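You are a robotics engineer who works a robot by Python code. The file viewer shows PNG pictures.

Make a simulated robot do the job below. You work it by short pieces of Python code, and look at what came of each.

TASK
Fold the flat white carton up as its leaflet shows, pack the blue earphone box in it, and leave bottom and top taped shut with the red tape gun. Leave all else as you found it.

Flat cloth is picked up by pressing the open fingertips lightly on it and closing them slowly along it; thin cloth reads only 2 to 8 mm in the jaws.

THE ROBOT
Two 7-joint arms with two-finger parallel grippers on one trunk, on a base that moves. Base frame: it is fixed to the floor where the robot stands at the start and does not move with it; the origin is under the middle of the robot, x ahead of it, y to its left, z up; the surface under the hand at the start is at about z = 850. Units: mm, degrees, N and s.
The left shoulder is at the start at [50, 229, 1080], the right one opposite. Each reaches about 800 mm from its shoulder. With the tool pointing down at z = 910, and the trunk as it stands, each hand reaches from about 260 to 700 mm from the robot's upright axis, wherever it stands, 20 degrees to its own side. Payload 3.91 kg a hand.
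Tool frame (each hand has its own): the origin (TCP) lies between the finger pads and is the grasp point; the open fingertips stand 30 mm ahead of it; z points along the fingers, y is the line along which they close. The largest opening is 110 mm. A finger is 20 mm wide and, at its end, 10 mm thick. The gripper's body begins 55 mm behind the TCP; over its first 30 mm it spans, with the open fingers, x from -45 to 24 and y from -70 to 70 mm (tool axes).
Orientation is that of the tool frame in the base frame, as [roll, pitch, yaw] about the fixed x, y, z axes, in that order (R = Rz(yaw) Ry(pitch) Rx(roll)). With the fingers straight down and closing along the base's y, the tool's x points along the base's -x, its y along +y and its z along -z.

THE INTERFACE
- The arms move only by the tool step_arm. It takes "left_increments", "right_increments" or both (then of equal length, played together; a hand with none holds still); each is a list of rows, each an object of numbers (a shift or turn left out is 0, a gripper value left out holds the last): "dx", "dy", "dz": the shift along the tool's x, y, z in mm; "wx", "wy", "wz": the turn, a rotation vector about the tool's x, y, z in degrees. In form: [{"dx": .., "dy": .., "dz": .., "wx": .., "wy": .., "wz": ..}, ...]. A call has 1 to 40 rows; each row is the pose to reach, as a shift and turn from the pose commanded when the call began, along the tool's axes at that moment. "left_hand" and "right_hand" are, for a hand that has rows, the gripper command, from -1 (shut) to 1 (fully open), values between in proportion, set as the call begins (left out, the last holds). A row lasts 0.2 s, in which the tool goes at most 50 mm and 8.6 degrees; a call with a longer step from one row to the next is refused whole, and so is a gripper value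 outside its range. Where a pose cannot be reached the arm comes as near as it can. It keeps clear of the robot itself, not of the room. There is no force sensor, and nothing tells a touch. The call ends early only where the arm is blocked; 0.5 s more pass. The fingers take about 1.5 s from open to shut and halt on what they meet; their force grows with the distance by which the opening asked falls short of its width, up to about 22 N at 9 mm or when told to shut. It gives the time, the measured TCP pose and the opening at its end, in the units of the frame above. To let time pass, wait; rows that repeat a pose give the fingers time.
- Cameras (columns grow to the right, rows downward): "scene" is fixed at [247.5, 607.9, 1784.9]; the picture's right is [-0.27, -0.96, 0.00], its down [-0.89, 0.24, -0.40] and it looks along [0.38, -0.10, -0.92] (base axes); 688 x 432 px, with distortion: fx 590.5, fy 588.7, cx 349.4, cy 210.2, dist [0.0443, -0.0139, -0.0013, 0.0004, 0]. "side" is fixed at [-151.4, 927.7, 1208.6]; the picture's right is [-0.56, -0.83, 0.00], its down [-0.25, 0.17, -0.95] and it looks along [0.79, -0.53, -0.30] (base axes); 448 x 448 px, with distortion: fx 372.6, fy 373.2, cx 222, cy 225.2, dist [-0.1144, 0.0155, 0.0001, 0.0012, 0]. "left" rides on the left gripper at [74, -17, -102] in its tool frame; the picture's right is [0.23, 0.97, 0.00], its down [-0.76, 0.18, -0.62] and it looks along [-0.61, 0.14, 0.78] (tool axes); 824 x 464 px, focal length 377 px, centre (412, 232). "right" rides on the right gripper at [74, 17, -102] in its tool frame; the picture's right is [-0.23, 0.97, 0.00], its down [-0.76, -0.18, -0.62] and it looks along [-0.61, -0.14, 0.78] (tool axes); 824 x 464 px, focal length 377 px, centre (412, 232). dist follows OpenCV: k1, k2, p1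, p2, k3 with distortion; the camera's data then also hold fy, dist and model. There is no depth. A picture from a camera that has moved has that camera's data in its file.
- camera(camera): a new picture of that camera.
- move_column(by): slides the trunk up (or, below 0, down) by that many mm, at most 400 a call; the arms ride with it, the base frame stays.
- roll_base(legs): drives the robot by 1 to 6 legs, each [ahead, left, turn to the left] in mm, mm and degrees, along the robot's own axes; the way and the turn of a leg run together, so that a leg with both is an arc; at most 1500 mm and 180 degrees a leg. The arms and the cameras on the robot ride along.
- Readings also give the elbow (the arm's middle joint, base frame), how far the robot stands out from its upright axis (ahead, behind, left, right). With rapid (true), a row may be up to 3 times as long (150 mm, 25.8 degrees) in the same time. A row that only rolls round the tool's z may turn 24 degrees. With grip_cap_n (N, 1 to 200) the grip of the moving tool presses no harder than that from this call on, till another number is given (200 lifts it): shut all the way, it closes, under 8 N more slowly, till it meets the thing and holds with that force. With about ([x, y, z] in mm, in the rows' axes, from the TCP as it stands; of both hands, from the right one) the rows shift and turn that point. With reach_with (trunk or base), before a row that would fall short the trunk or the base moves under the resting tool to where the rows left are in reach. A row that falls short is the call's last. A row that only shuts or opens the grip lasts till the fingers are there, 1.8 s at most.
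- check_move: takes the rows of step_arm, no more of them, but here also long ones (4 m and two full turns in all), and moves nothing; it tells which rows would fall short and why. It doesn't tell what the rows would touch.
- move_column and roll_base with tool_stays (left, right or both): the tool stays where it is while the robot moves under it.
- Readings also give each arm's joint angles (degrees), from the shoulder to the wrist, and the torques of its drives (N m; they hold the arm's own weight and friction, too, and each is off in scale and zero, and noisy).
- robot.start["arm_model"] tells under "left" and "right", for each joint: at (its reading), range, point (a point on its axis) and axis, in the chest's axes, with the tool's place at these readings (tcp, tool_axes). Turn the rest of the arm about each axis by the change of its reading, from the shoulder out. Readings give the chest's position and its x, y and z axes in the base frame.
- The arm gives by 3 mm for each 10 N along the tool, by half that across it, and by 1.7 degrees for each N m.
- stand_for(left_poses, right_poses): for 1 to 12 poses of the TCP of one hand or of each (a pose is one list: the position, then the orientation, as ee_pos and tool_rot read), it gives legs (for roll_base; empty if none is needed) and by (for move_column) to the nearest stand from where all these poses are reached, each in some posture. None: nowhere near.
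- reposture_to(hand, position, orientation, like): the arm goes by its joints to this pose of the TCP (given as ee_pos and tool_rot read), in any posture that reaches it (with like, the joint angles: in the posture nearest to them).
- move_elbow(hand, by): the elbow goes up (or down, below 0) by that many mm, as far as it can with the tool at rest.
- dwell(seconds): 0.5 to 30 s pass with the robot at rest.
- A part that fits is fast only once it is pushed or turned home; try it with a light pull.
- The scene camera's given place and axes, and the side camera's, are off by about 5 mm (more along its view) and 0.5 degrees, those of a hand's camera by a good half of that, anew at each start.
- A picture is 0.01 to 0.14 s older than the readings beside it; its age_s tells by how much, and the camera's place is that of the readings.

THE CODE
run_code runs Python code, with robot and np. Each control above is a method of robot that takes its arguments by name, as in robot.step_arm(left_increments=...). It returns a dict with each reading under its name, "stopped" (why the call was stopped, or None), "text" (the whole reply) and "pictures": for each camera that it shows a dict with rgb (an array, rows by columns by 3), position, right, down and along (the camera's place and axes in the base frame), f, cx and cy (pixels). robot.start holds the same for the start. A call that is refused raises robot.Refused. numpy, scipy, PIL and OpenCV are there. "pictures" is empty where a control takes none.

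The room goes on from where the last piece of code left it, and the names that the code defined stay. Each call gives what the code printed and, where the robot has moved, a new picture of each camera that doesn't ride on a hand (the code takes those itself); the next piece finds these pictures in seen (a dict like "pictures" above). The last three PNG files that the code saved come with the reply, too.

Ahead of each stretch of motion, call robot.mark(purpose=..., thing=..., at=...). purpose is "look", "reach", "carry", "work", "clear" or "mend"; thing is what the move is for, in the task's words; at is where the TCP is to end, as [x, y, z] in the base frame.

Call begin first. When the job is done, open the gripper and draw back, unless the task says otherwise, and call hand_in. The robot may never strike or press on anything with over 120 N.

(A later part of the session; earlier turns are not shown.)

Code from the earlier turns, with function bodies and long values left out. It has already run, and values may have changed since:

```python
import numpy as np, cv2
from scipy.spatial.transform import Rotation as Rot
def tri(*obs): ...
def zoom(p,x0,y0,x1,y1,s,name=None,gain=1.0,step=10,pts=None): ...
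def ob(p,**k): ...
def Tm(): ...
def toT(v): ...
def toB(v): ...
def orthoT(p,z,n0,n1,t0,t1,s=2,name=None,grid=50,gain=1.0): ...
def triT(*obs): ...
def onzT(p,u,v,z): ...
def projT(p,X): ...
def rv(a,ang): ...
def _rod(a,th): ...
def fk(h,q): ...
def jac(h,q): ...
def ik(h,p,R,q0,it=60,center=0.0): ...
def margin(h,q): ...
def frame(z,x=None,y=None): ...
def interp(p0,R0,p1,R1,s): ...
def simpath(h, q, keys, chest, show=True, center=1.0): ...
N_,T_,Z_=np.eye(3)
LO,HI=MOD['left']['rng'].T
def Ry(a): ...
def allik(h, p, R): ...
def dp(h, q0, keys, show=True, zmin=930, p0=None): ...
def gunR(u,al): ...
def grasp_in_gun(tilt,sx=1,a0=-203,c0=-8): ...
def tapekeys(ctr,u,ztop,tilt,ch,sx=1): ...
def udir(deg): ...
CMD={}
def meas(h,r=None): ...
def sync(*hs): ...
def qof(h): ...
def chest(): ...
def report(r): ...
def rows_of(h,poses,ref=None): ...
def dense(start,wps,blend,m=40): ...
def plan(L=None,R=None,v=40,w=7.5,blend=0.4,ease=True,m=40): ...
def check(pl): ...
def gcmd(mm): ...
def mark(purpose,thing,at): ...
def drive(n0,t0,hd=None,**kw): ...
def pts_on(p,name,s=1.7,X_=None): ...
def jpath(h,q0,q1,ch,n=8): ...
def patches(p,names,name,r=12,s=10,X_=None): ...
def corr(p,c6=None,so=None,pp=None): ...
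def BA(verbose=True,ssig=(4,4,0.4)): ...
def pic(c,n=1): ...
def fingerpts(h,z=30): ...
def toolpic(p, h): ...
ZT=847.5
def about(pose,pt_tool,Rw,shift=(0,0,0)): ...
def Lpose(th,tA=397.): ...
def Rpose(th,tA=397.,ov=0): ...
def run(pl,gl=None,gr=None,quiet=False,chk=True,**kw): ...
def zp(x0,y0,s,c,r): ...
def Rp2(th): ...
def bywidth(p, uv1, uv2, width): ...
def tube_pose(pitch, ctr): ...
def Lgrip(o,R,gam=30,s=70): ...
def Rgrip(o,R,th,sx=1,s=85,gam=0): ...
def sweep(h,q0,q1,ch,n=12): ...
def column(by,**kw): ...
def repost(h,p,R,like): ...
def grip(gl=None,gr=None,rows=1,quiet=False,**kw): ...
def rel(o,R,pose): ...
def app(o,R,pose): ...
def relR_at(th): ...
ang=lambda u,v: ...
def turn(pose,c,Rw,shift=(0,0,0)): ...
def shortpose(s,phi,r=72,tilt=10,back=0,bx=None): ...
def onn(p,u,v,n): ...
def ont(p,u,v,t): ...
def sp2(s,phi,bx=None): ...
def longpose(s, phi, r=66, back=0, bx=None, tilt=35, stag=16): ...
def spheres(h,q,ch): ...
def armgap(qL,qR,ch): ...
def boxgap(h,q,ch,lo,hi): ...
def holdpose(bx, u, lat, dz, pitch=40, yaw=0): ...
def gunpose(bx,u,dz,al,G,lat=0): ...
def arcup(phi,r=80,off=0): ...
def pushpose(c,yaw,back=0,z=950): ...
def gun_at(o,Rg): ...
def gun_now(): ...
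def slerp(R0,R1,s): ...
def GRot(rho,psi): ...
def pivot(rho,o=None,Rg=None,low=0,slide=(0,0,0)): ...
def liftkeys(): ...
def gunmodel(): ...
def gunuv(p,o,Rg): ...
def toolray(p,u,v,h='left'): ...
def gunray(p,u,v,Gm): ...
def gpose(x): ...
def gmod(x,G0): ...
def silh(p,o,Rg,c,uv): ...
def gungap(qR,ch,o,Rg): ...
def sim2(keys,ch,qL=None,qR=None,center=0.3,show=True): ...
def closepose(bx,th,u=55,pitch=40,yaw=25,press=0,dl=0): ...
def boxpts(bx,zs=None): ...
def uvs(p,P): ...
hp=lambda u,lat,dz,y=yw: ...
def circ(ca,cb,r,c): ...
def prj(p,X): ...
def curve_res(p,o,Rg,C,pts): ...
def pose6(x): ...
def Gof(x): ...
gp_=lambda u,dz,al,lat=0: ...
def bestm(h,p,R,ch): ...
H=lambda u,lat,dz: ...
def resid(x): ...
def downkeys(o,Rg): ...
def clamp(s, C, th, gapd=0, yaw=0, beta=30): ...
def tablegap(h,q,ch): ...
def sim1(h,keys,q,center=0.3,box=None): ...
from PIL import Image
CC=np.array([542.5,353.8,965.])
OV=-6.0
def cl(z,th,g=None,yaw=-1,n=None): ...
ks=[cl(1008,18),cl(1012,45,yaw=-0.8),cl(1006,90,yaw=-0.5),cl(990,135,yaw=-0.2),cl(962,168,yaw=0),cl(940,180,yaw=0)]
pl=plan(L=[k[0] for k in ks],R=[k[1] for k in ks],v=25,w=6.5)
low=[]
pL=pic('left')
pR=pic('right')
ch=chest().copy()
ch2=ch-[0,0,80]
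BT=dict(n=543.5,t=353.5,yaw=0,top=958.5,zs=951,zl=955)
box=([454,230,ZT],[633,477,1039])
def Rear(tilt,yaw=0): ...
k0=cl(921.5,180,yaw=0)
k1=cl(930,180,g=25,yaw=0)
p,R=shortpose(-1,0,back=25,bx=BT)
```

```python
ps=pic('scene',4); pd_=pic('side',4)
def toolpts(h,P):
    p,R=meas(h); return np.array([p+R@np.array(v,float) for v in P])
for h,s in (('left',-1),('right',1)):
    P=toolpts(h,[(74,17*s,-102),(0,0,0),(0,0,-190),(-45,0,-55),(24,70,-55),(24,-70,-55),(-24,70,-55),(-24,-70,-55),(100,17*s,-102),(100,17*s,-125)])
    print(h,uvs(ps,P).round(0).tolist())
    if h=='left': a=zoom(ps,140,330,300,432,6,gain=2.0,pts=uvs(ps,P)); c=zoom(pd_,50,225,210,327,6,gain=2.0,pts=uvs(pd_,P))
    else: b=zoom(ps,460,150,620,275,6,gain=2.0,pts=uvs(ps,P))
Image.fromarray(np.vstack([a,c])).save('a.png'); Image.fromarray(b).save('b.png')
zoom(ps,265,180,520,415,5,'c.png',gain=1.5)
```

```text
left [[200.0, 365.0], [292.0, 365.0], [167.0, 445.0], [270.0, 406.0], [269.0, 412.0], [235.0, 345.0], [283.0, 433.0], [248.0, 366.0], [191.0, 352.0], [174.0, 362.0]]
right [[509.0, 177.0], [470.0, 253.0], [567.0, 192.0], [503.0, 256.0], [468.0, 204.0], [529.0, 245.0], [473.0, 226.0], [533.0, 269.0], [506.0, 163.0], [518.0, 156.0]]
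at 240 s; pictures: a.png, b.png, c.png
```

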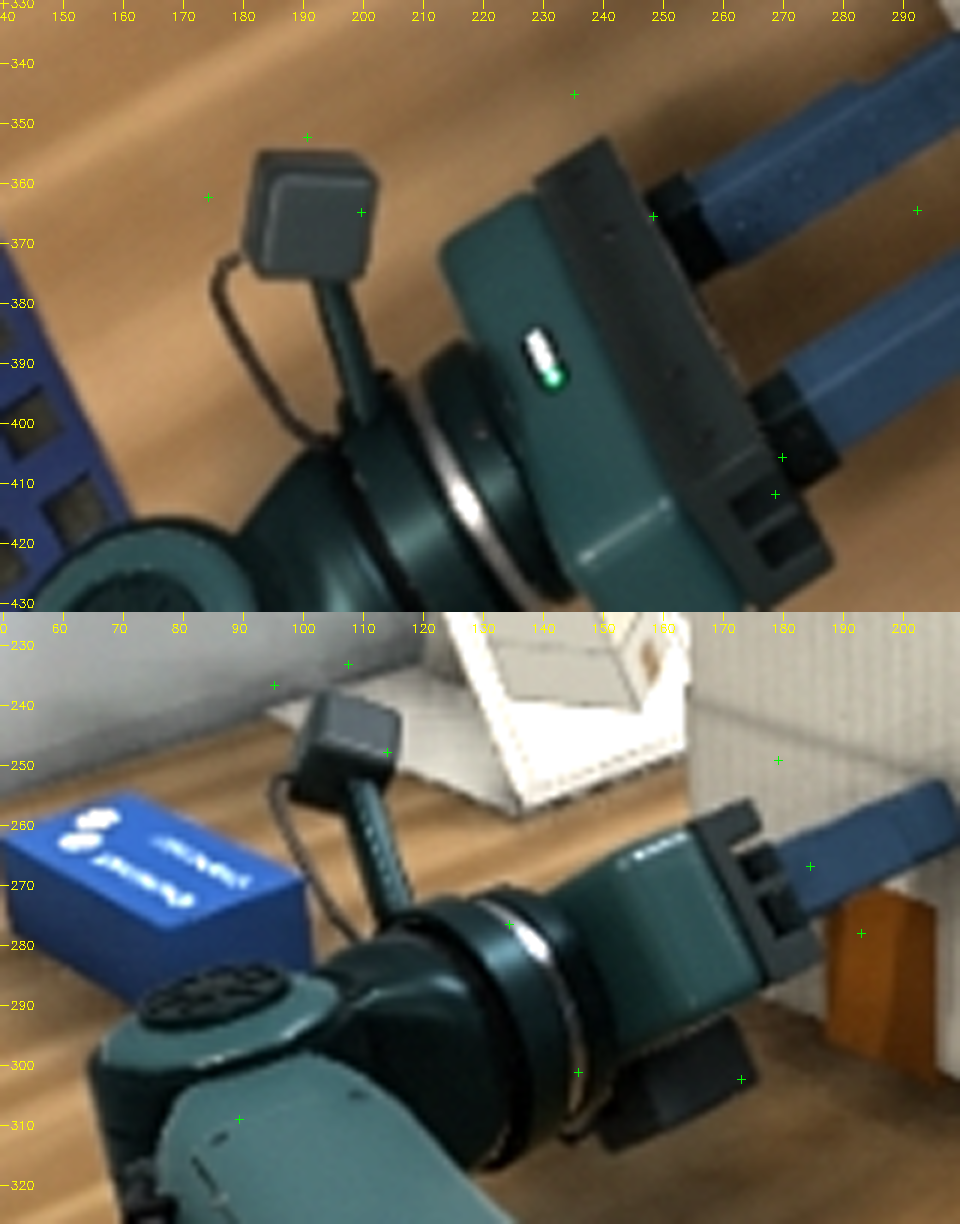

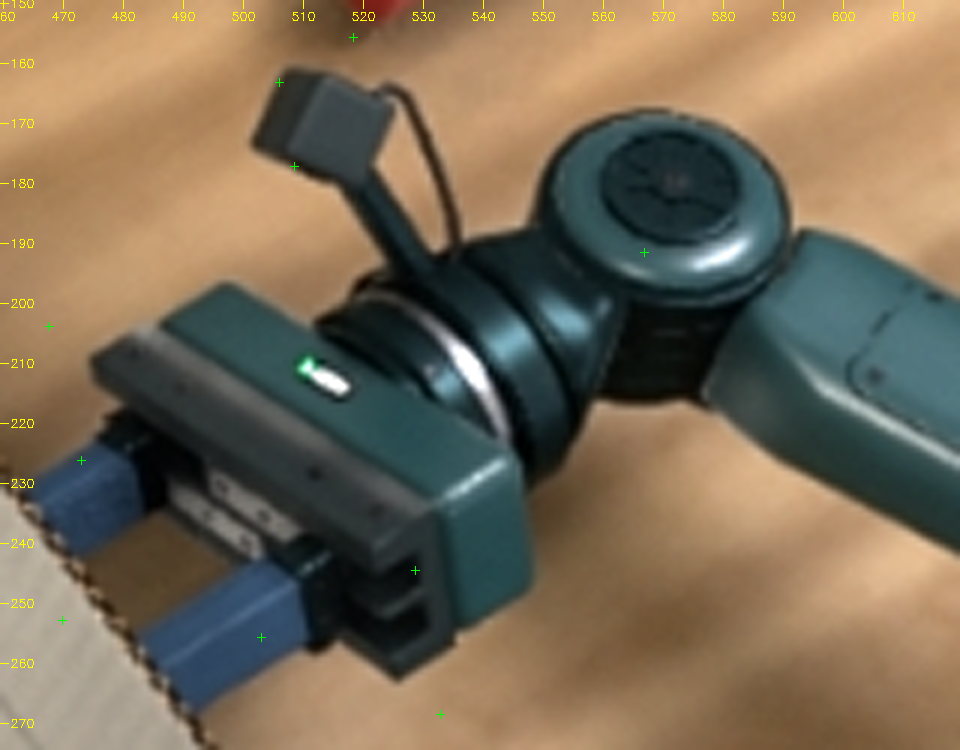

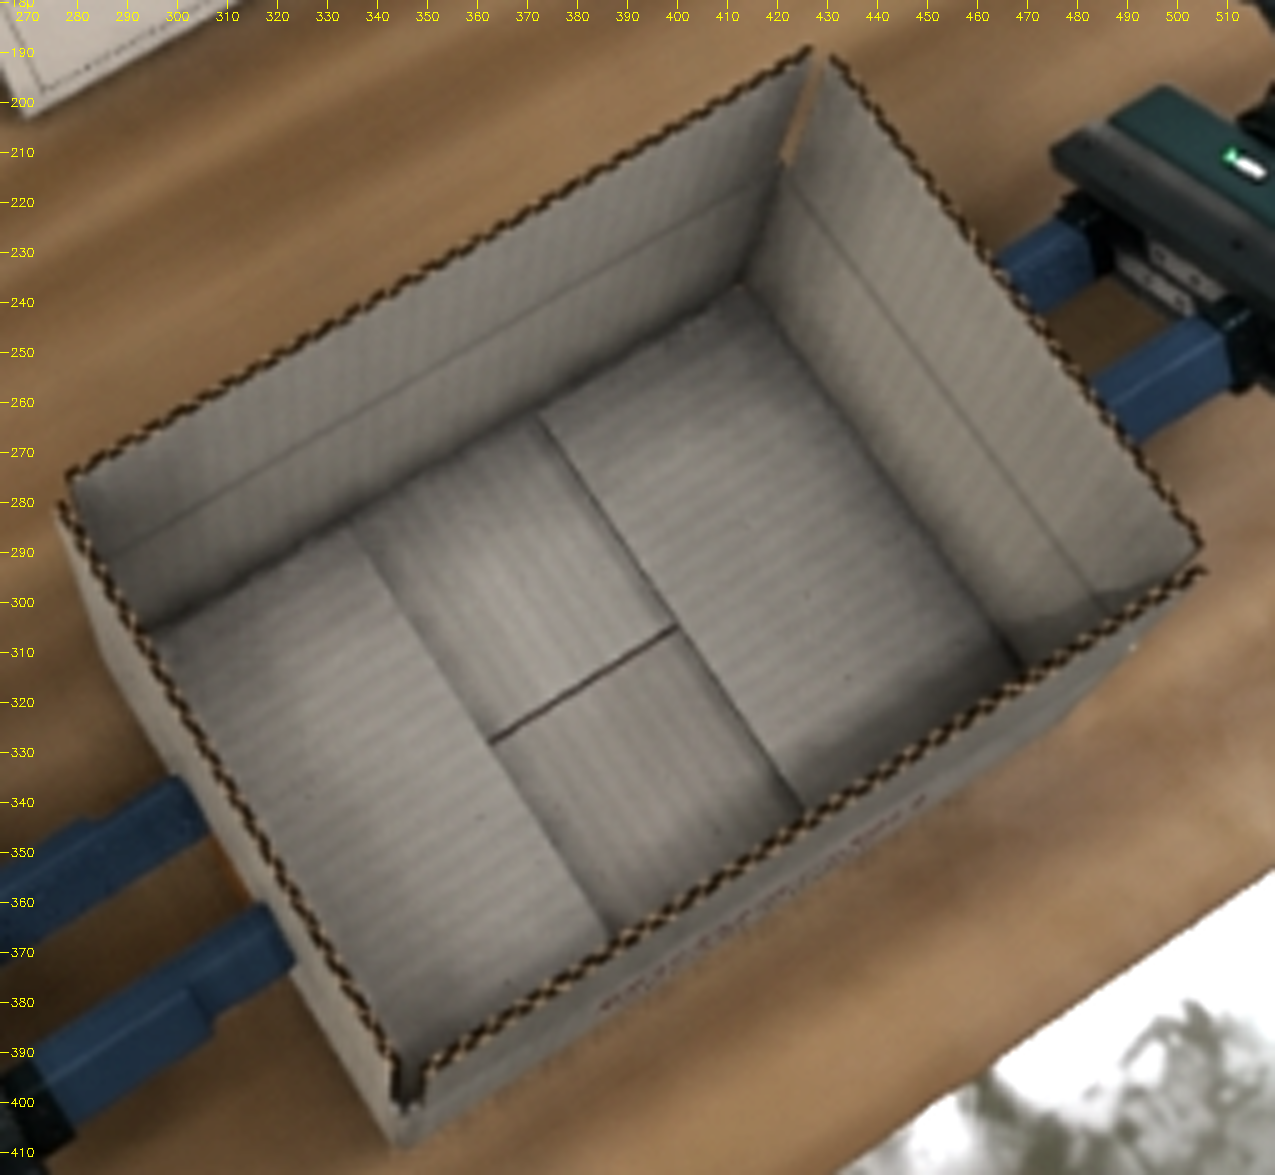

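```python
print(LO,HI)
def RearA(tilt,yaw=0): return rv(Z_,yaw)@rv(T_,-tilt)@frame(-Z_,x=N_)
def listik(h,p,R,ch_,k=8):
    Q,E=allik(h,np.array(p,float)-ch_,R); 
    if not len(Q): print('  none'); return
    ok=(Q[:,5]<0)&(Q[:,1]<100); Q=Q[ok];E=E[ok]+ch_
    m=np.minimum(Q-LO,HI-Q).min(1); ok=m>5; Q=Q[ok];E=E[ok];m=m[ok]
    for i in np.linspace(0,len(Q)-1,min(k,len(Q))).round().astype(int): print('  ',Q[i].round().astype(int),'m%.0f'%m[i],'elb',E[i].round().astype(int))
for cz in (1203,1150,1123):
  c_=np.array([ch[0],ch[1],cz])
  print('chest',cz)
  for nm,p,R in [('A26',[782,567,883],RearA(26)),('A30',[782,567,883],RearA(30)),('A0',[690,567,883],RearA(0)),('Abox',[515,354,888],RearA(0)),('sh',*shortpose(1,0,back=25,bx=BT))]:
    print(nm); listik('left',p,R,c_,6)
```

```text
[ -66.  -23. -147.    2. -164. -115. -172.] [170. 147. 147. 144. 164. 115. 172.]
chest 1203
A26
   [  66    8  -43   28   36  -61 -167] m5 elb [ 404  613 1090]
   [  73   11  -79   28   67  -54 -161] m11 elb [ 411  629 1117]
   [  80   11 -109   28   95  -47 -159] m13 elb [ 418  627 1143]
   [  85  -12  132   28 -122  -41  167] m5 elb [ 420  536 1161]
   [ 78 -15 101  28 -90 -48 164] m8 elb [ 413  524 1137]
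   [ 70 -14  65  28 -58 -56 167] m5 elb [ 405  528 1107]
A30
   [  60    8  -33   36   25  -61 -166] m6 elb [ 391  619 1063]
   [  67   14  -63   36   49  -55 -158] m14 elb [ 400  644 1091]
   [  76   16  -94   36   74  -47 -152] m20 elb [ 410  652 1128]
   [  85   13 -125   36  102  -38 -151] m21 elb [ 419  639 1164]
   [  86  -16  128   36 -109  -36  158] m7 elb [ 416  515 1167]
   [ 62 -15  44  36 -38 -58 167] m5 elb [ 391  522 1074]
A0
   [  62   10  -38   39   37  -93 -166] m6 elb [ 396  628 1074]
   [  69   15  -63   39   61  -86 -161] m11 elb [ 402  650 1101]
   [  77   17  -89   39   84  -78 -158] m14 elb [ 410  658 1135]
   [  87   15 -120   39  113  -69 -160] m12 elb [ 419  648 1175]
   [  91  -15  138   39 -131  -64  167] m5 elb [ 419  520 1195]
   [ 65 -16  49  39 -50 -90 167] m5 elb [ 395  513 1087]
Abox
   [  46    3  -53   85   39 -109 -123] m6 elb [346 588 994]
   [  57   10  -69   85   56  -99 -114] m16 elb [ 379  620 1042]
   [  70   12  -87   85   71  -87 -108] m28 elb [ 405  633 1101]
   [  87   10 -109   85   89  -70 -105] m33 elb [ 424  621 1180]
   [  99    4 -126   85  104  -57 -107] m21 elb [ 424  591 1239]
   [ 108   -5 -141   85  124  -44 -114] m6 elb [ 413  546 1286]
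sh
   [  66   35  -50   98   78 -109  -36] m6 elb [ 361  750 1107]
   [ 78  41 -67  98  88 -97 -34] m18 elb [ 359  774 1158]
   [ 92  43 -87  98  98 -86 -35] m29 elb [ 356  783 1214]
   [ 107   42 -107   98  108  -75  -38] m40 elb [ 351  778 1270]
   [ 120   37 -126   98  120  -64  -43] m21 elb [ 345  758 1323]
   [ 130   29 -141   98  133  -55  -50] m6 elb [ 338  726 1369]
chest 1150
A26
   [  66   10  -38   37   32  -70 -166] m6 elb [ 404  625 1041]
   [  72   14  -63   37   53  -65 -159] m13 elb [ 409  646 1067]
   [  82   16  -94   37   79  -56 -155] m17 elb [ 416  654 1106]
   [  90   14 -120   37  103  -48 -155] m17 elb [ 421  645 1138]
   [  93  -15  133   37 -119  -44  162] m8 elb [ 419  518 1152]
   [ 69 -16  49  37 -45 -67 166] m6 elb [ 402  516 1053]
A30
   [  61    8  -28   44   22  -70 -167] m5 elb [ 393  623 1015]
   [  67   15  -52   44   42  -65 -158] m14 elb [ 399  654 1042]
   [  76   19  -78   44   62  -58 -152] m20 elb [ 406  670 1079]
   [  87   19 -110   44   87  -47 -148] m24 elb [ 415  667 1128]
   [  95   14 -136   44  112  -38 -150] m11 elb [ 421  645 1163]
   [ 63 -16  38  44 -34 -68 166] m6 elb [ 392  514 1027]
A0
   [  64   10  -33   45   34 -101 -166] m6 elb [ 399  631 1031]
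   [  71   17  -57   45   58  -94 -159] m13 elb [ 404  659 1061]
   [  80   20  -84   45   81  -85 -156] m16 elb [ 410  673 1100]
   [  88   19 -105   45  100  -78 -156] m16 elb [ 414  671 1134]
   [  96   15 -131   45  124  -69 -159] m13 elb [ 419  652 1171]
   [ 65 -16  38  45 -42 -99 167] m5 elb [ 396  513 1039]
Abox
   [  56    7  -60   88   53 -110 -115] m5 elb [380 607 987]
   [  69   12  -77   88   69  -98 -108] m17 elb [ 405  632 1046]
   [  83   13  -94   88   84  -84 -105] m31 elb [ 420  637 1112]
   [  93   11 -108   88   94  -73 -105] m34 elb [ 423  628 1163]
   [ 106    5 -124   88  110  -60 -108] m23 elb [ 417  598 1224]
   [ 116   -4 -139   88  129  -47 -116] m8 elb [ 400  553 1272]
sh
   [  77   36  -55   96   87 -109  -33] m6 elb [ 372  756 1102]
   [ 89  41 -73  96  97 -98 -34] m17 elb [ 363  775 1153]
   [104  42 -93  96 107 -87 -36] m28 elb [ 352  779 1208]
   [ 114   41 -107   96  114  -80  -39] m35 elb [ 344  775 1244]
   [ 126   36 -125   96  125  -70  -44] m22 elb [ 332  756 1295]
   [ 136   29 -140   96  138  -61  -53] m7 elb [ 321  724 1339]
chest 1123
A26
   [  67    9  -33   40   28  -75 -167] m5 elb [ 406  624 1018]
   [  73   15  -58   40   49  -69 -160] m12 elb [ 410  649 1044]
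   [  83   18  -89   40   75  -60 -154] m18 elb [ 415  661 1086]
   [  91   16 -115   40   99  -52 -154] m18 elb [ 419  654 1122]
   [  98  -15  138   40 -125  -44  162] m8 elb [ 418  518 1149]
   [ 69 -16  44  40 -41 -72 167] m5 elb [ 404  515 1030]
A30
   [  62    9  -28   46   22  -74 -167] m5 elb [397 626 996]
   [  69   16  -52   46   42  -69 -158] m14 elb [ 402  659 1025]
   [  78   20  -78   46   63  -61 -151] m21 elb [ 407  676 1065]
   [  86   21 -100   46   79  -53 -148] m24 elb [ 412  677 1100]
   [  96   17 -126   46  102  -43 -148] m21 elb [ 417  661 1140]
   [ 65 -17  38  46 -35 -71 166] m6 elb [ 394  510 1009]
A0
   [  65    9  -28   46   30 -106 -167] m5 elb [ 402  625 1009]
   [  71   16  -52   46   54  -99 -159] m13 elb [ 406  658 1038]
   [  80   20  -78   46   78  -90 -155] m17 elb [ 410  676 1078]
   [  89   21  -99   46   96  -82 -155] m17 elb [ 413  677 1113]
   [  98   17 -126   46  120  -73 -158] m14 elb [ 416  661 1154]
   [  67  -17   38   46  -42 -103  166] m6 elb [ 399  510 1022]
Abox
   [  62    8  -63   89   61 -109 -111] m6 elb [394 614 988]
   [  76   13  -80   89   76  -96 -106] m19 elb [ 414  636 1051]
   [  90   13  -98   89   90  -82 -104] m33 elb [ 422  637 1119]
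   [ 100   11 -111   89  101  -72 -105] m34 elb [ 421  624 1170]
   [ 112    4 -127   89  117  -58 -110] m20 elb [ 408  591 1229]
   [ 122   -6 -141   89  138  -47 -121] m6 elb [ 385  543 1272]
sh
   [  84   37  -61   94   93 -107  -33] m8 elb [ 373  760 1108]
   [ 98  41 -80  94 103 -96 -34] m19 elb [ 360  775 1159]
   [107  41 -93  94 109 -89 -36] m26 elb [ 351  776 1194]
   [ 121   39 -112   94  120  -79  -41] m35 elb [ 336  767 1246]
   [ 129   36 -124   94  128  -73  -45] m23 elb [ 326  753 1279]
   [ 138   28 -140   94  141  -65  -54] m7 elb [ 312  722 1322]
at 240 s; pictures: none, as the robot has not moved
```

```python
def twistpath(R0,R1,lamz,lamr,turns):
    # swing of the tool axis plus a roll about it; turns picks the winding
    a=np.cross(R0[:,2],R1[:,2]); ang=np.degrees(np.arctan2(np.linalg.norm(a),R0[:,2]@R1[:,2]))
    D=(rv(a,ang)@R0).T@R1; rho=np.degrees(np.arctan2(D[1,0],D[0,0]))+360*turns
    return [rv(a,ang*lz)@R0@rv(Z_,rho*lr) for lz,lr in zip(lamz,lamr)],rho,ang
TILT=26
PATCH=np.array([782,567,872.]); Rp=RearA(TILT); gE=PATCH-15*Rp[:,2]; preE=gE-62*Rp[:,2]
print(gE,preE)
k1=cl(935,180,g=25,yaw=0)
for tn in (-1,0,1): print(twistpath(k1[0][1],Rp,[1],[1],tn)[1:], twistpath(k1[1][1],shortpose(-1,0,back=25,bx=BT)[1],[1],[1],tn)[1:])
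# which sign of tool roll lowers j7
for h in ('left','right'):
    q=qof(h); R_a=fk(h,q)[1]; q2=q.copy(); q2[6]-=10; print(h,np.degrees(Rot.from_matrix(R_a.T@fk(h,q2)[1]).as_rotvec()).round(1))
```

```text
[775.4244328  567.         885.48191069] [748.2454217  567.         941.20714157]
(np.float64(-389.0), np.float64(90.0)) (np.float64(-215.0), np.float64(80.00000000000001))
(np.float64(-29.000000000000014), np.float64(90.0)) (np.float64(145.0), np.float64(80.00000000000001))
(np.float64(331.0), np.float64(90.0)) (np.float64(505.0), np.float64(80.00000000000001))
left [ 0.  0. 10.]
right [ -0.  -0. -10.]
at 240 s; pictures: none, as the robot has not moved
```

```python
TILT=47
PATCH=np.array([832,567,878.]); Rp=Rear(TILT); gE=PATCH-15*Rp[:,2]; preE=gE-70*Rp[:,2]
print(gE,preE)
k1=cl(932,180,g=22,yaw=0)
lz=[0.2,0.5,0.8,1]; lr=[0.2,0.5,0.8,1]
RL,rho,ang=twistpath(k1[0][1],Rp,lz,lr,0); print(rho,ang)
pR,RR1=shortpose(-1,0,back=25,bx=BT)
RRs,rho,ang=twistpath(k1[1][1],RR1,[0.25,0.55,0.85,1],[0.25,0.5,0.75,1],-1); print(rho,ang)
WL=[k1[0]]+list(zip([np.array(v,float) for v in ([580,552,965],[660,570,985],[730,570,968],preE)],RL))
WR=[k1[1]]+list(zip([np.array(v,float) for v in ([543,160,975],[543,158,1020],[543,168,1045],pR)],RRs))
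q=sim1('left',[('down',*k0[0],ch)]+[(f'w{i}',*w,ch) for i,w in enumerate(WL)]+[('grasp',gE,Rp,ch),('pull',[696,567,888],Rear(0),ch),('up',[670,560,1085],Rear(0),ch),('over',[572,354,1090],Rear(0),ch),('in',[572,354,892],Rear(0),ch)],qof('left'),box=box)
qr=sim1('right',[('down',*k0[1],ch)]+[(f'w{i}',*w,ch) for i,w in enumerate(WR)],qof('right'),box=box)
pl=plan(L=[k0[0]]+WL,R=[k0[1]]+WR,v=35,w=7.8); check(pl)
```

```text
[821.02969448 567.         888.2299754 ] [769.83493536 567.         935.96986061]
172.0 90.0
-215.0 80.00000000000001
l down   [ 30  37 -40  70 140 -73 114] m24 e0 elb [258 761 989] table (17, 11) box (-6, 17)
l w0     [ 29  38 -34  70 138 -78 116] m26 e0 elb [251 767 990] table (27, 11) box (22, 17)
l w1     [ 26  38 -20  82 117 -68 101] m32 e0 elb [240 774 989] table (46, 11) box (28, 17)
l w2     [ 36  38 -24  85  86 -57  75] m47 e0 elb [ 276  770 1011] table (88, 14) box (49, 17)
l w3     [ 50  34 -44  79  51 -52  55] m57 e0 elb [ 327  750 1044] table (96, 17) box (46, 15)
l w4     [ 59  26 -59  66  30 -53  40] m49 e0 elb [ 366  708 1065] table (63, 17) box (42, 9)
l grasp  [ 64  12 -59  33  36 -37  28] m31 e0 elb [ 395  635 1076] table (16, 17) box (41, 9)
l pull   [ 69  13 -60  35  58 -87  17] m28 e0 elb [ 405  639 1104] table (12, 17) box (46, 11)
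l up     [  89   23  -71   55   78 -104   30] m11 e0 elb [ 408  690 1204] table (44, 17) box (38, 11)
l over   [ 99   9 -89  72  98 -95  64] m12 e0 elb [ 421  613 1252] table (209, 17) box (19, 17)
l in     [ 80   7 -98  69  84 -78  63] m24 e0 elb [ 421  606 1146] table (16, 17) box (-45, 10)
r down   [ 30  37 -40  70 140 -74 114] m24 e0 elb [257 -49 991] table (17, 12) box (-6, 17)
r w0     [ 29  38 -34  69 138 -79 116] m26 e0 elb [251 -54 991] table (27, 12) box (21, 17)
r w1     [ 29  41 -22  84 114 -82  85] m31 e0 elb [ 249  -68 1002] table (42, 12) box (24, 17)
r w2     [ 45  48 -34  95 101 -86  50] m29 e0 elb [ 281  -94 1061] table (112, 17) box (42, 17)
r w3     [ 69  48 -58  98  94 -91  11] m23 e0 elb [ 325  -91 1135] table (150, 17) box (41, 17)
r w4     [ 85  43 -77  98  93 -92 -35] m23 e0 elb [ 354  -70 1186] table (170, 17) box (20, 17)
check (32 rows): right hand would fall short: row 27, 28, 29, 30, 31, 32 (row 27: joint 5, 7 at its end (1 is at the shoulder); short by 2.0 mm and 117.0 degrees; another posture of the arm reaches the last pose; with reach_with the robot looks for a place from which the rows are in reach)
at 240 s; pictures: scene, side
```

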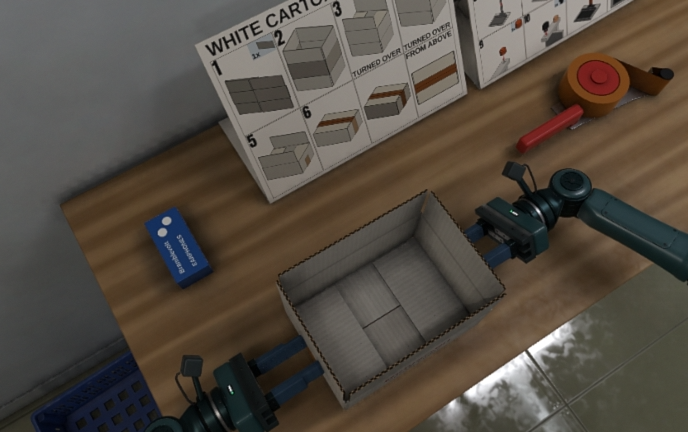

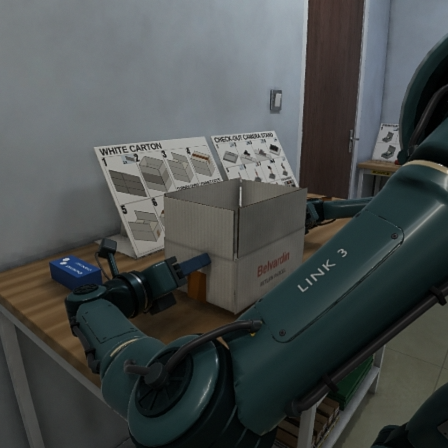

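```python
def rows_of(h,poses,ref=None):
    p0,R0_=ref or CMD[h]; out=[]; last=np.zeros(3)
    for p,R in poses:
        d=R0_.T@(p-p0); w=np.degrees(Rot.from_matrix(R0_.T@R).as_rotvec()); a=np.linalg.norm(w)
        if a>90:
            w2=w*(1-360/a)
            if np.linalg.norm(w2-last)<np.linalg.norm(w-last): w=w2
        last=w
        out.append(dict(zip(('dx','dy','dz','wx','wy','wz'),[round(float(v),3) for v in np.r_[d,w]])))
    return out
c=check(pl)
if 'every row is in reach' in c['text']:
    k0=cl(921.5,180,yaw=0)
    r=run(plan(L=[k0[0]],R=[k0[1]],v=7))
    k1=cl(922.5,180,g=8,yaw=0)
    mark('clear','white carton',k1[0][0])
    r=run(plan(L=[k1[0]],R=[k1[1]],v=9))
    pL=pic('left'); pR_=pic('right'); Image.fromarray(np.vstack([pL['rgb'],pR_['rgb']])).save('hands.png')
```

```text
check (32 rows): every row is in reach
l [543.5 507.7 922.6] z [ 0. -1. -0.] gap 50.1 dev [1.  7.6 1.1] 0.2 deg 
   q [32, 40, -44, 70, 145, -73, 112] tq [11.04, -4.0, 1.76, 4.97, 0.28, 0.26, 0.01] elb [ 262.  770. 1002.]
r [543.6 199.8 925.9] z [0.01 1.   0.01] gap 50.2 dev [ 1.1 -7.7  4.4] 0.7 deg 
   q [33, 39, -44, 69, 145, -74, 112] tq [6.17, -3.25, -0.93, 3.43, -1.35, 0.81, 0.06] elb [ 258.  -60. 1003.]
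chest [  64.9  358.2 1202.5] base [-42.6, 359.1, 16.5] t 241.7
l [542.2 514.4 924.6] z [ 0.01 -1.   -0.  ] gap 49.8 dev [-0.3  0.3  2.1] 0.4 deg 
   q [32, 40, -44, 70, 145, -73, 112] tq [11.93, 4.85, 4.66, 2.78, 0.63, -0.17, -0.03] elb [ 260.  776. 1000.]
r [542.4 193.4 919.9] z [ 0.  1. -0.] gap 50.2 dev [-0.1 -0.1 -2.6] 0.2 deg 
   q [31, 38, -41, 68, 142, -76, 113] tq [11.26, 3.92, 4.79, 2.92, 0.81, -0.02, 0.17] elb [257. -55. 994.]
chest [  65.8  356.8 1201.6] base [-42.5, 359.1, 16.5] t 242.6
at 243 s; pictures: scene, side, hands.png
```

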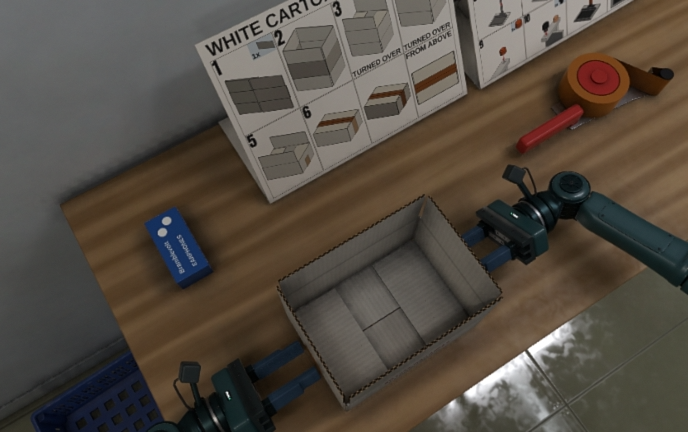

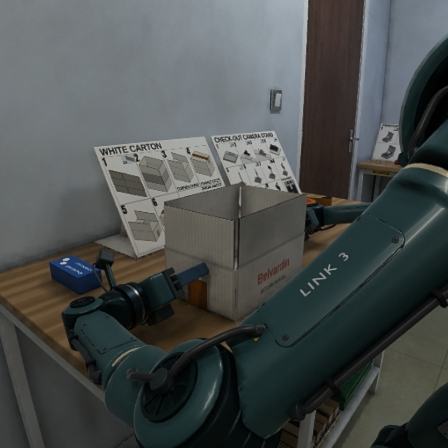

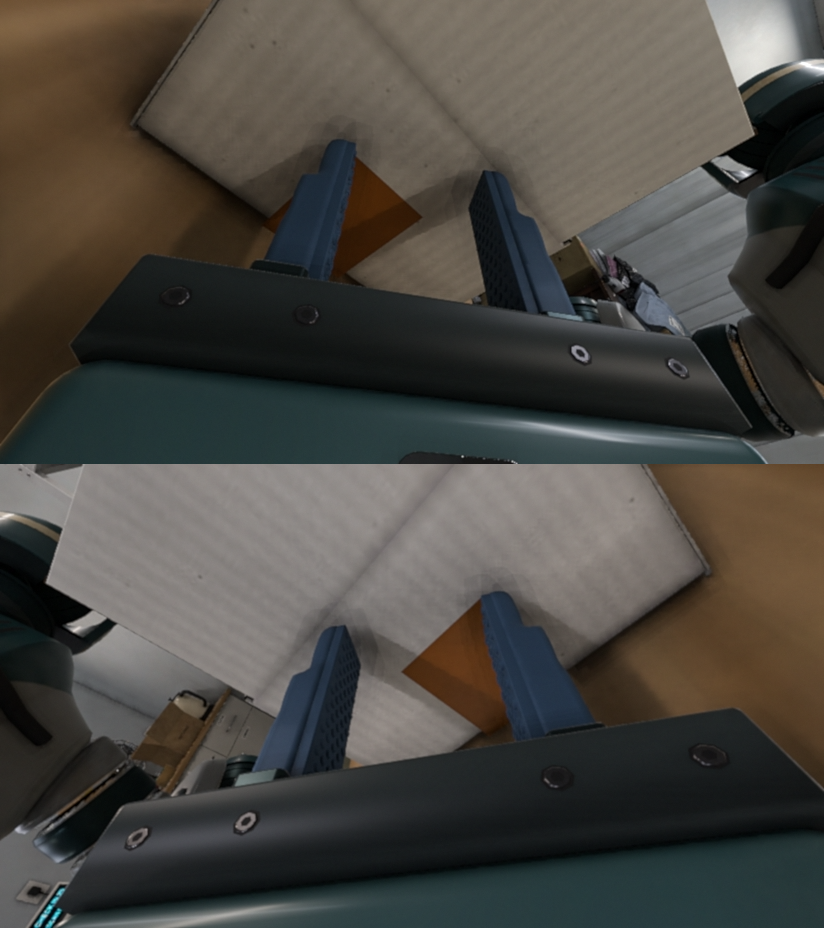

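```python
pl=plan(L=WL,R=WR,v=35,w=7.8)
mark('reach','blue earphone box',gE)
r=run(pl,gl=82)
ps=pic('scene',4); pd_=pic('side',4); pL=pic('left',2); pR_=pic('right',2)
EC=np.array([(877,594.9,885.2),(877.6,539,885.2),(759.5,539.6,885.2),(758.3,594.1,885.2),(759.5,539.6,ZT),(758.3,594.1,ZT)])
a=zoom(pL,0,0,824,464,1.5,gain=1.3,step=50,pts=uvs(pL,EC)); Image.fromarray(a).save('a.png')
P=boxpts(BT,zs=(1038.5,953,ZT))
zoom(ps,265,180,520,415,5,'c.png',gain=1.5,pts=uvs(ps,P))
zoom(pR_,0,0,824,464,1.5,'b.png',gain=1.3,step=50,pts=uvs(pR_,P))
```

```text
l [771.3 568.6 937.9] z [ 0.73  0.   -0.68] gap 82.1 dev [1.5 1.6 1.9] 0.2 deg 
   q [66, 30, -72, 66, 36, -50, 48] tq [17.1, 0.99, 5.14, 1.64, -0.36, 0.38, 0.1] elb [ 376.  719. 1095.]
r [ 543.9  188.7 1048.6] z [-0.    0.17 -0.99] gap 50.2 dev [ 0.4 -1.7 -1.2] 0.2 deg 
   q [71, 38, -58, 98, 84, -103, -36] tq [13.2, -0.21, 6.12, 0.18, -0.16, 0.3, 0.27] elb [ 356.  -56. 1133.]
chest [  65.3  358.4 1203.5] base [-42.5, 359.1, 16.5] t 249.2
at 249 s; pictures: scene, side, a.png, c.png, b.png
```

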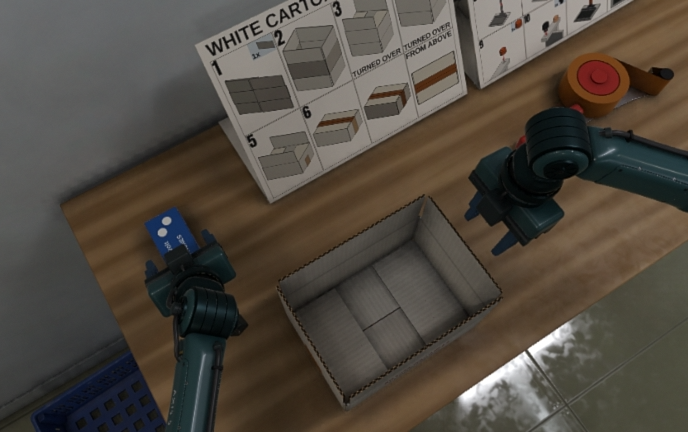

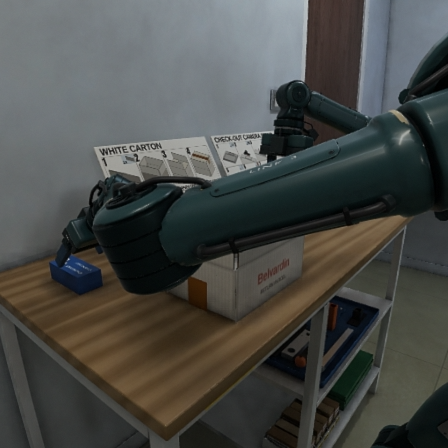

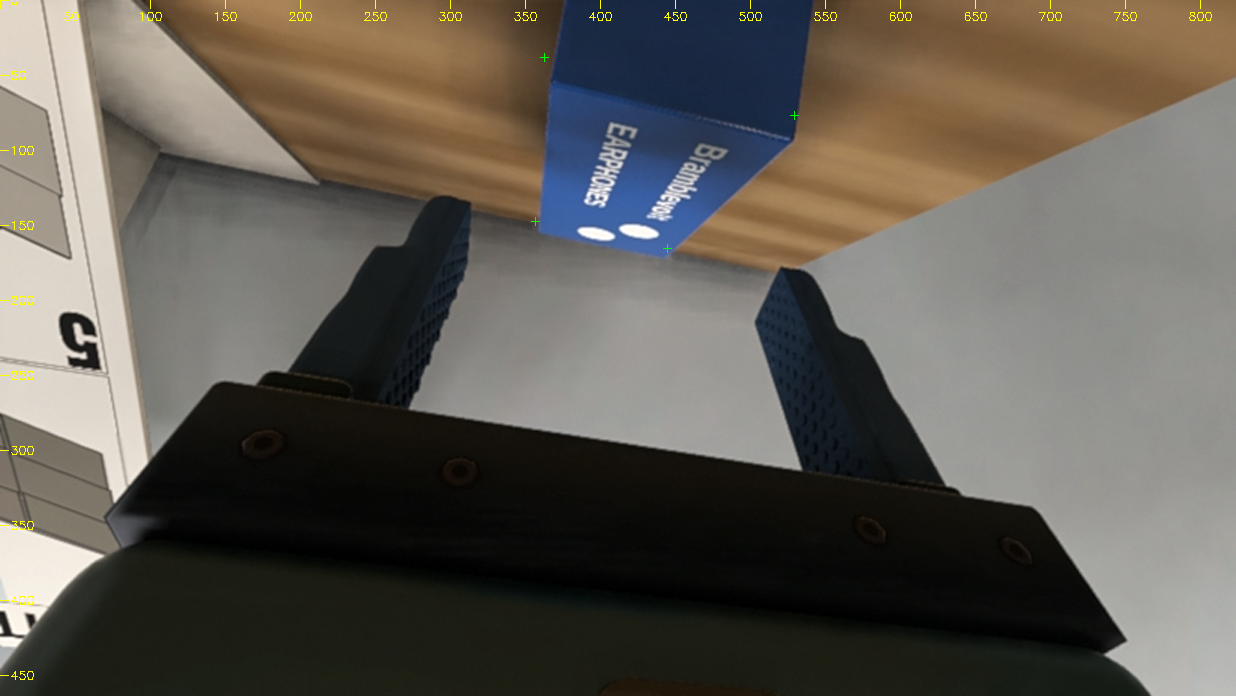

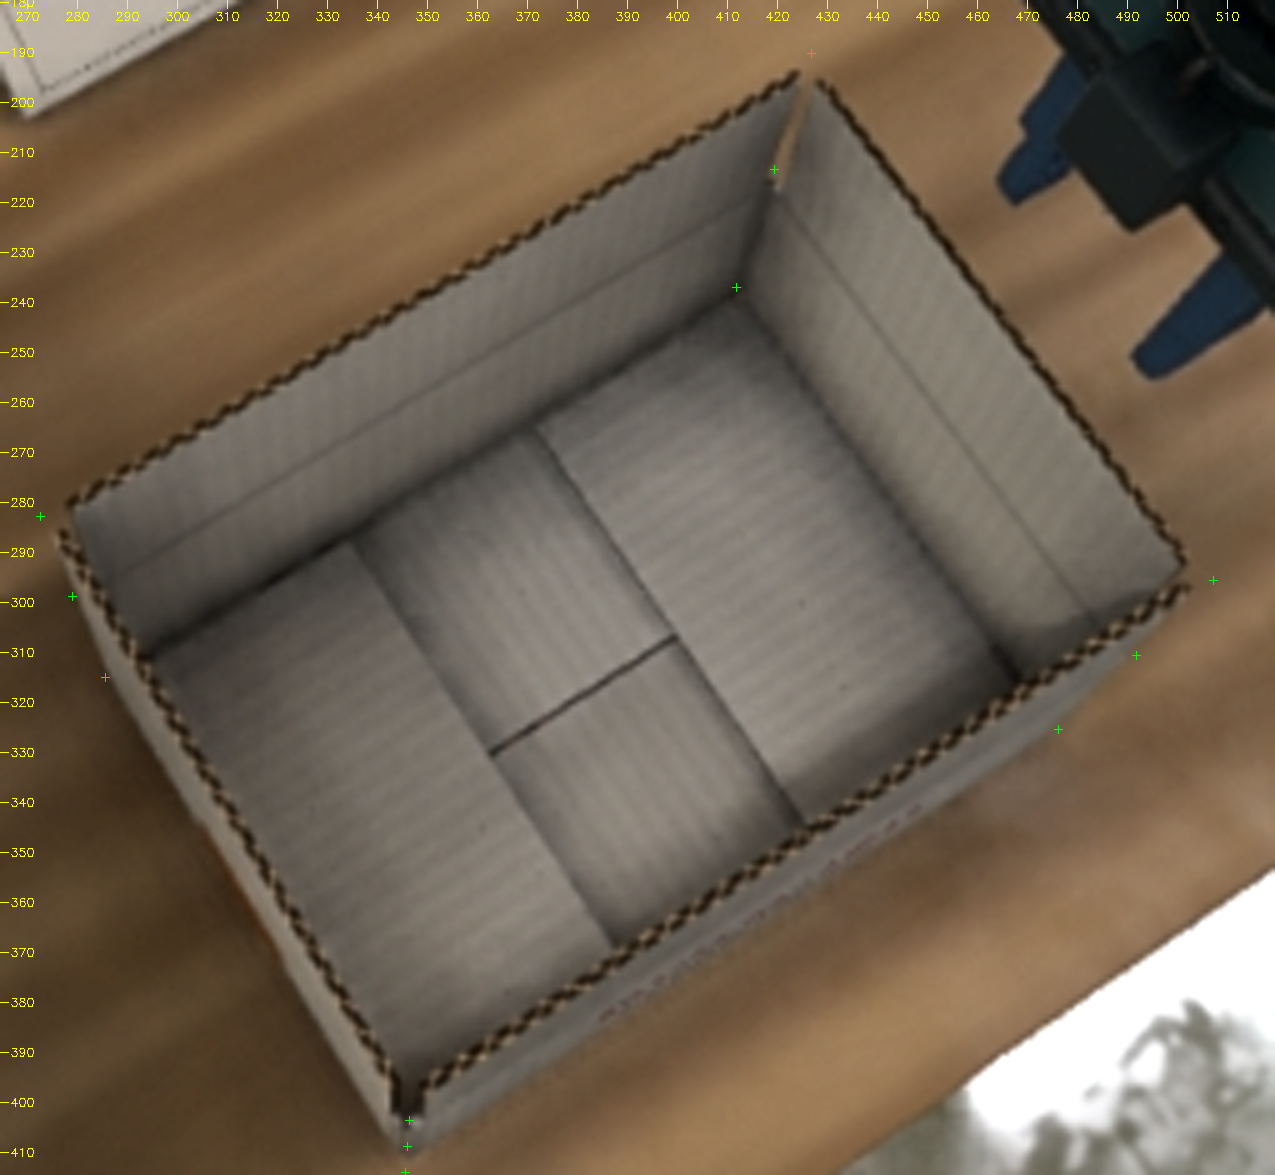

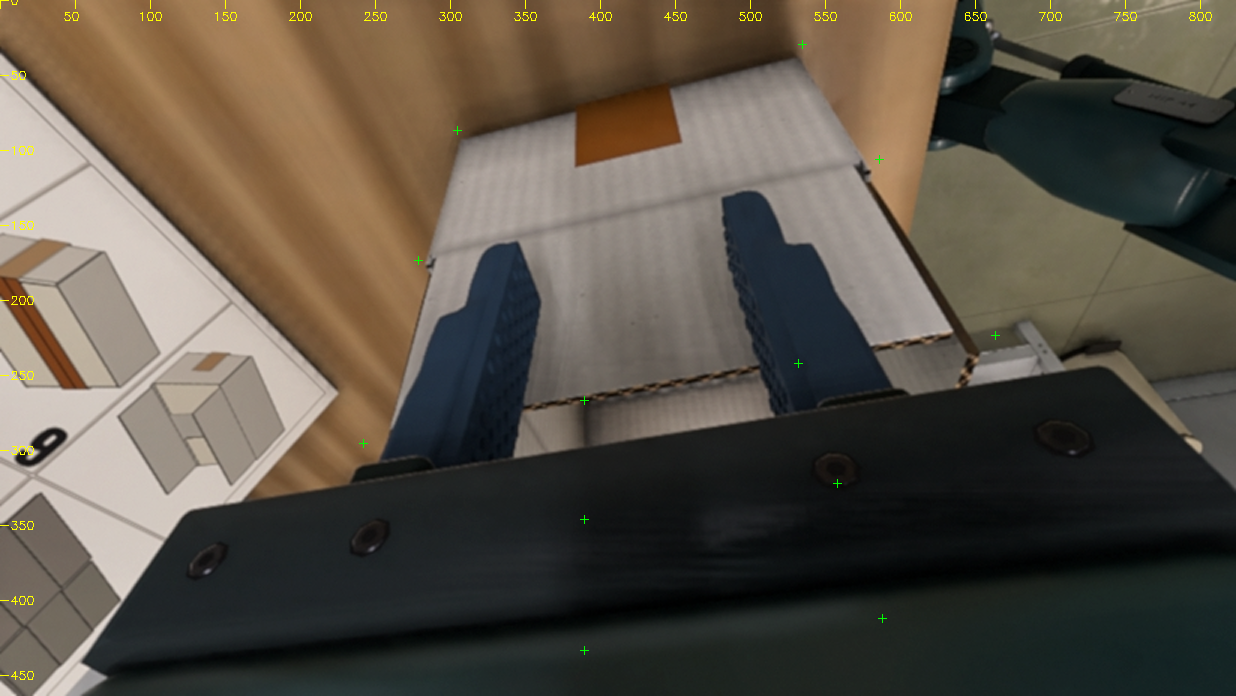

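```python
for z in (885,887,889): print(z,[onzT(pL,u,v,z).tolist() for u,v in [(368.5,54),(529,93),(359,154.5),(445,171)]])
pts={'farL':(278,280.5),'farR':(424.2,194.2),'nearL':(349.2,396.8),'nearR':(502.2,296.6)}
for k,(u,v) in pts.items(): print(k,onzT(ps,u,v,1038.5))
pts={'Lfar':(276.6,286),'Lnear':(345,401.6),'Rfar':(428,195.8),'Rnear':(501.4,292.2)}
for k,(u,v) in pts.items(): print(k,onzT(ps,u,v,1035))
print('seam',onzT(ps,362.8,330.2,851),onzT(ps,399.8,306.6,851))
print('right cam bottom',onzT(pR_,307,91.5,ZT+3),onzT(pR_,530,38,ZT+3))
print('crease',ont(pR_,288,167,232) if False else '', triT((pR_,634,223),(ps,501.4,292.2)), triT((pR_,648,235),(ps,502.2,296.6)))
```

```text
885 [[768.3, 541.8, 885.0], [768.6, 599.1, 885.0], [893.2, 540.6, 885.0], [891.2, 598.9, 885.0]]
887 [[764.7, 542.0, 887.0], [765.0, 597.6, 887.0], [885.9, 540.8, 887.0], [883.9, 597.4, 887.0]]
889 [[761.1, 542.2, 889.0], [761.4, 596.1, 889.0], [878.5, 541.1, 889.0], [876.6, 595.9, 889.0]]
farL [ 631.   469.1 1038.5]
farR [ 629.2  237.1 1038.5]
nearL [ 459.7  469.5 1038.5]
nearR [ 457.4  236.8 1038.5]
Lfar [ 626.6  474.1 1035. ]
Lnear [ 458.   476.5 1035. ]
Rfar [ 625.4  232.8 1035. ]
Rnear [ 462.8  232.7 1035. ]
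seam [544.8 386.6 851. ] [544.5 316.  851. ]
right cam bottom [631.  233.2 850.5] [459.  234.4 850.5]
crease  (array([ 463.1,  232.6, 1034.3]), [0.3, 0.3]) (array([ 458. ,  236.9, 1038. ]), [0.7, 0.7])
at 249 s; pictures: none, as the robot has not moved
```

```python
BT.update(n=544.3,t=353.2,yaw=-0.5)
PATCH=np.array([832,567,879.]); gE=PATCH-15*Rp[:,2]
r=run(plan(L=[(gE,Rp)],v=25),quiet=True)
r=grip(gl=0,grip_cap_n=6)
pL0=pic('left')
W=[]
for s in np.linspace(0,1,5)[1:]:
    R=Rear(TILT*(1-s)); W.append((PATCH+s*np.array([-137,0,-4.5])-15*R[:,2],R))
mark('carry','blue earphone box',(572.5,353.2,893))
r=run(plan(L=W,v=18,w=5.5))
pL=pic('left'); Image.fromarray(np.vstack([pL0['rgb'],pL['rgb']])).save('hands.png')
```

```text
gaps 55.7 50.2 None
l [693.9 566.3 892. ] z [ 0.01  0.   -1.  ] gap 55.6 dev [-1.1 -0.7  2.5] 0.4 deg 
   q [72, 17, -70, 39, 68, -85, 21] tq [16.25, -0.14, 3.0, 1.26, 0.01, -0.3, -0.06] elb [ 406.  655. 1111.]
r [ 543.9  188.9 1048.8] z [-0.    0.17 -0.99] gap 50.2 dev [ 0.4 -1.5 -1. ] 0.3 deg 
   q [71, 38, -58, 98, 84, -103, -36] tq [12.76, 0.51, 6.43, 0.59, -0.07, 0.24, 0.16] elb [ 356.  -56. 1133.]
chest [  65.4  358.2 1201.2] base [-42.5, 359.1, 16.5] t 255.0
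at 255 s; pictures: scene, side, hands.png
```

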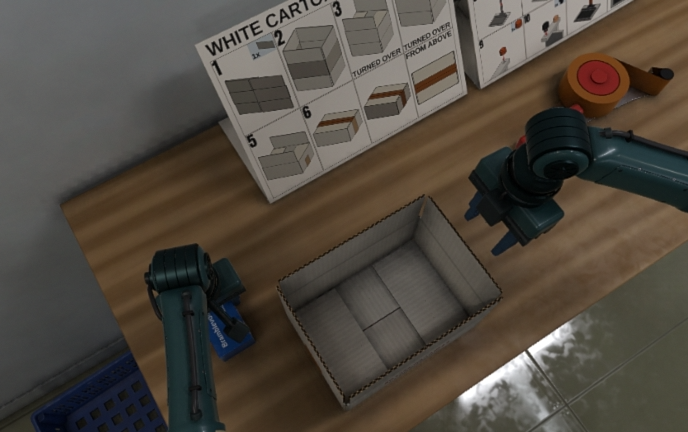

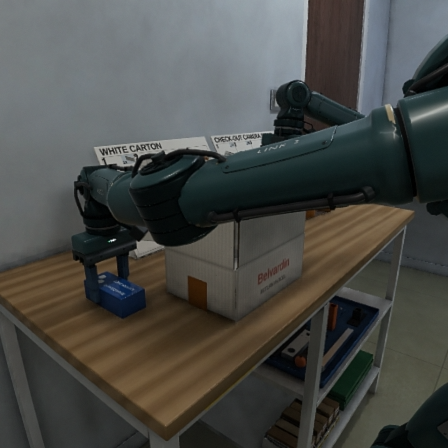

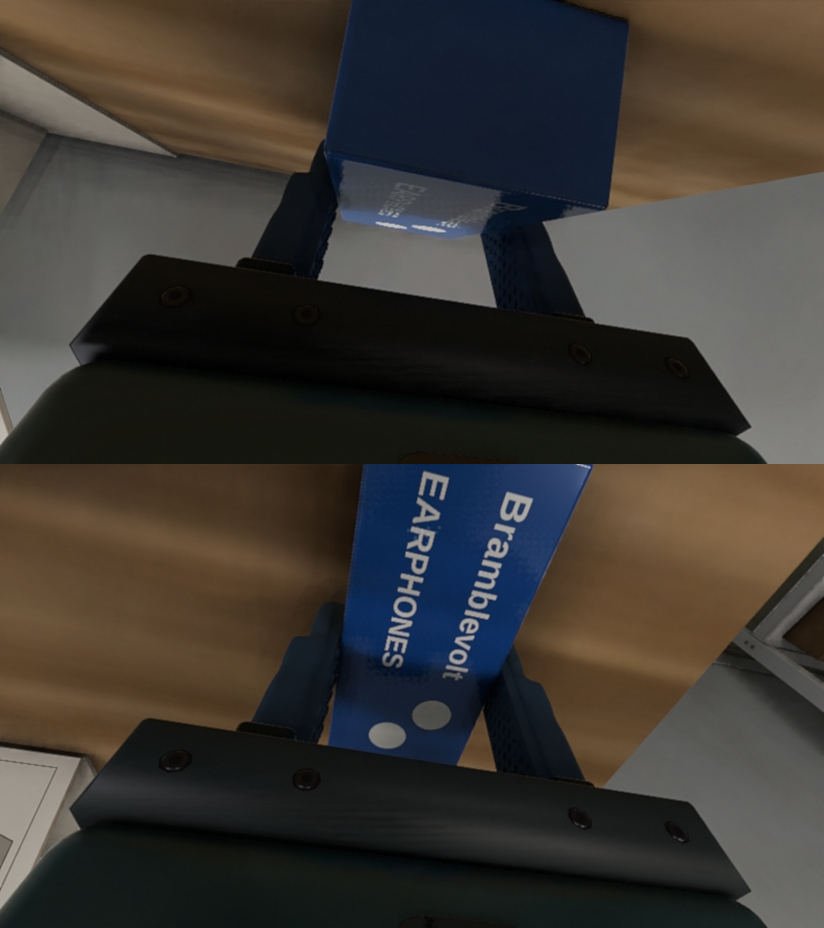

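```python
ps=pic('scene',4); pd_=pic('side',4)
def ebox(c,zt=887.5):
    return np.array([(c[0]+a,c[1]+b,z) for z in (zt,zt-40) for a in(-59,59) for b in (-27.9,27.9)])
EB=ebox((695-14,567))
a=zoom(ps,190,290,280,370,8,gain=1.8,pts=uvs(ps,EB)); b=zoom(pd_,70,245,160,325,8,gain=1.8,pts=uvs(pd_,EB))
Image.fromarray(np.hstack([a,b])).save('a.png')
zoom(pL,300,0,640,320,3,'b.png',gain=1.5,step=20,pts=uvs(pL,EB))
print(onzT(pL,590,2,889))
```

```text
[623.3 592.2 889. ]
at 255 s; pictures: a.png, b.png
```

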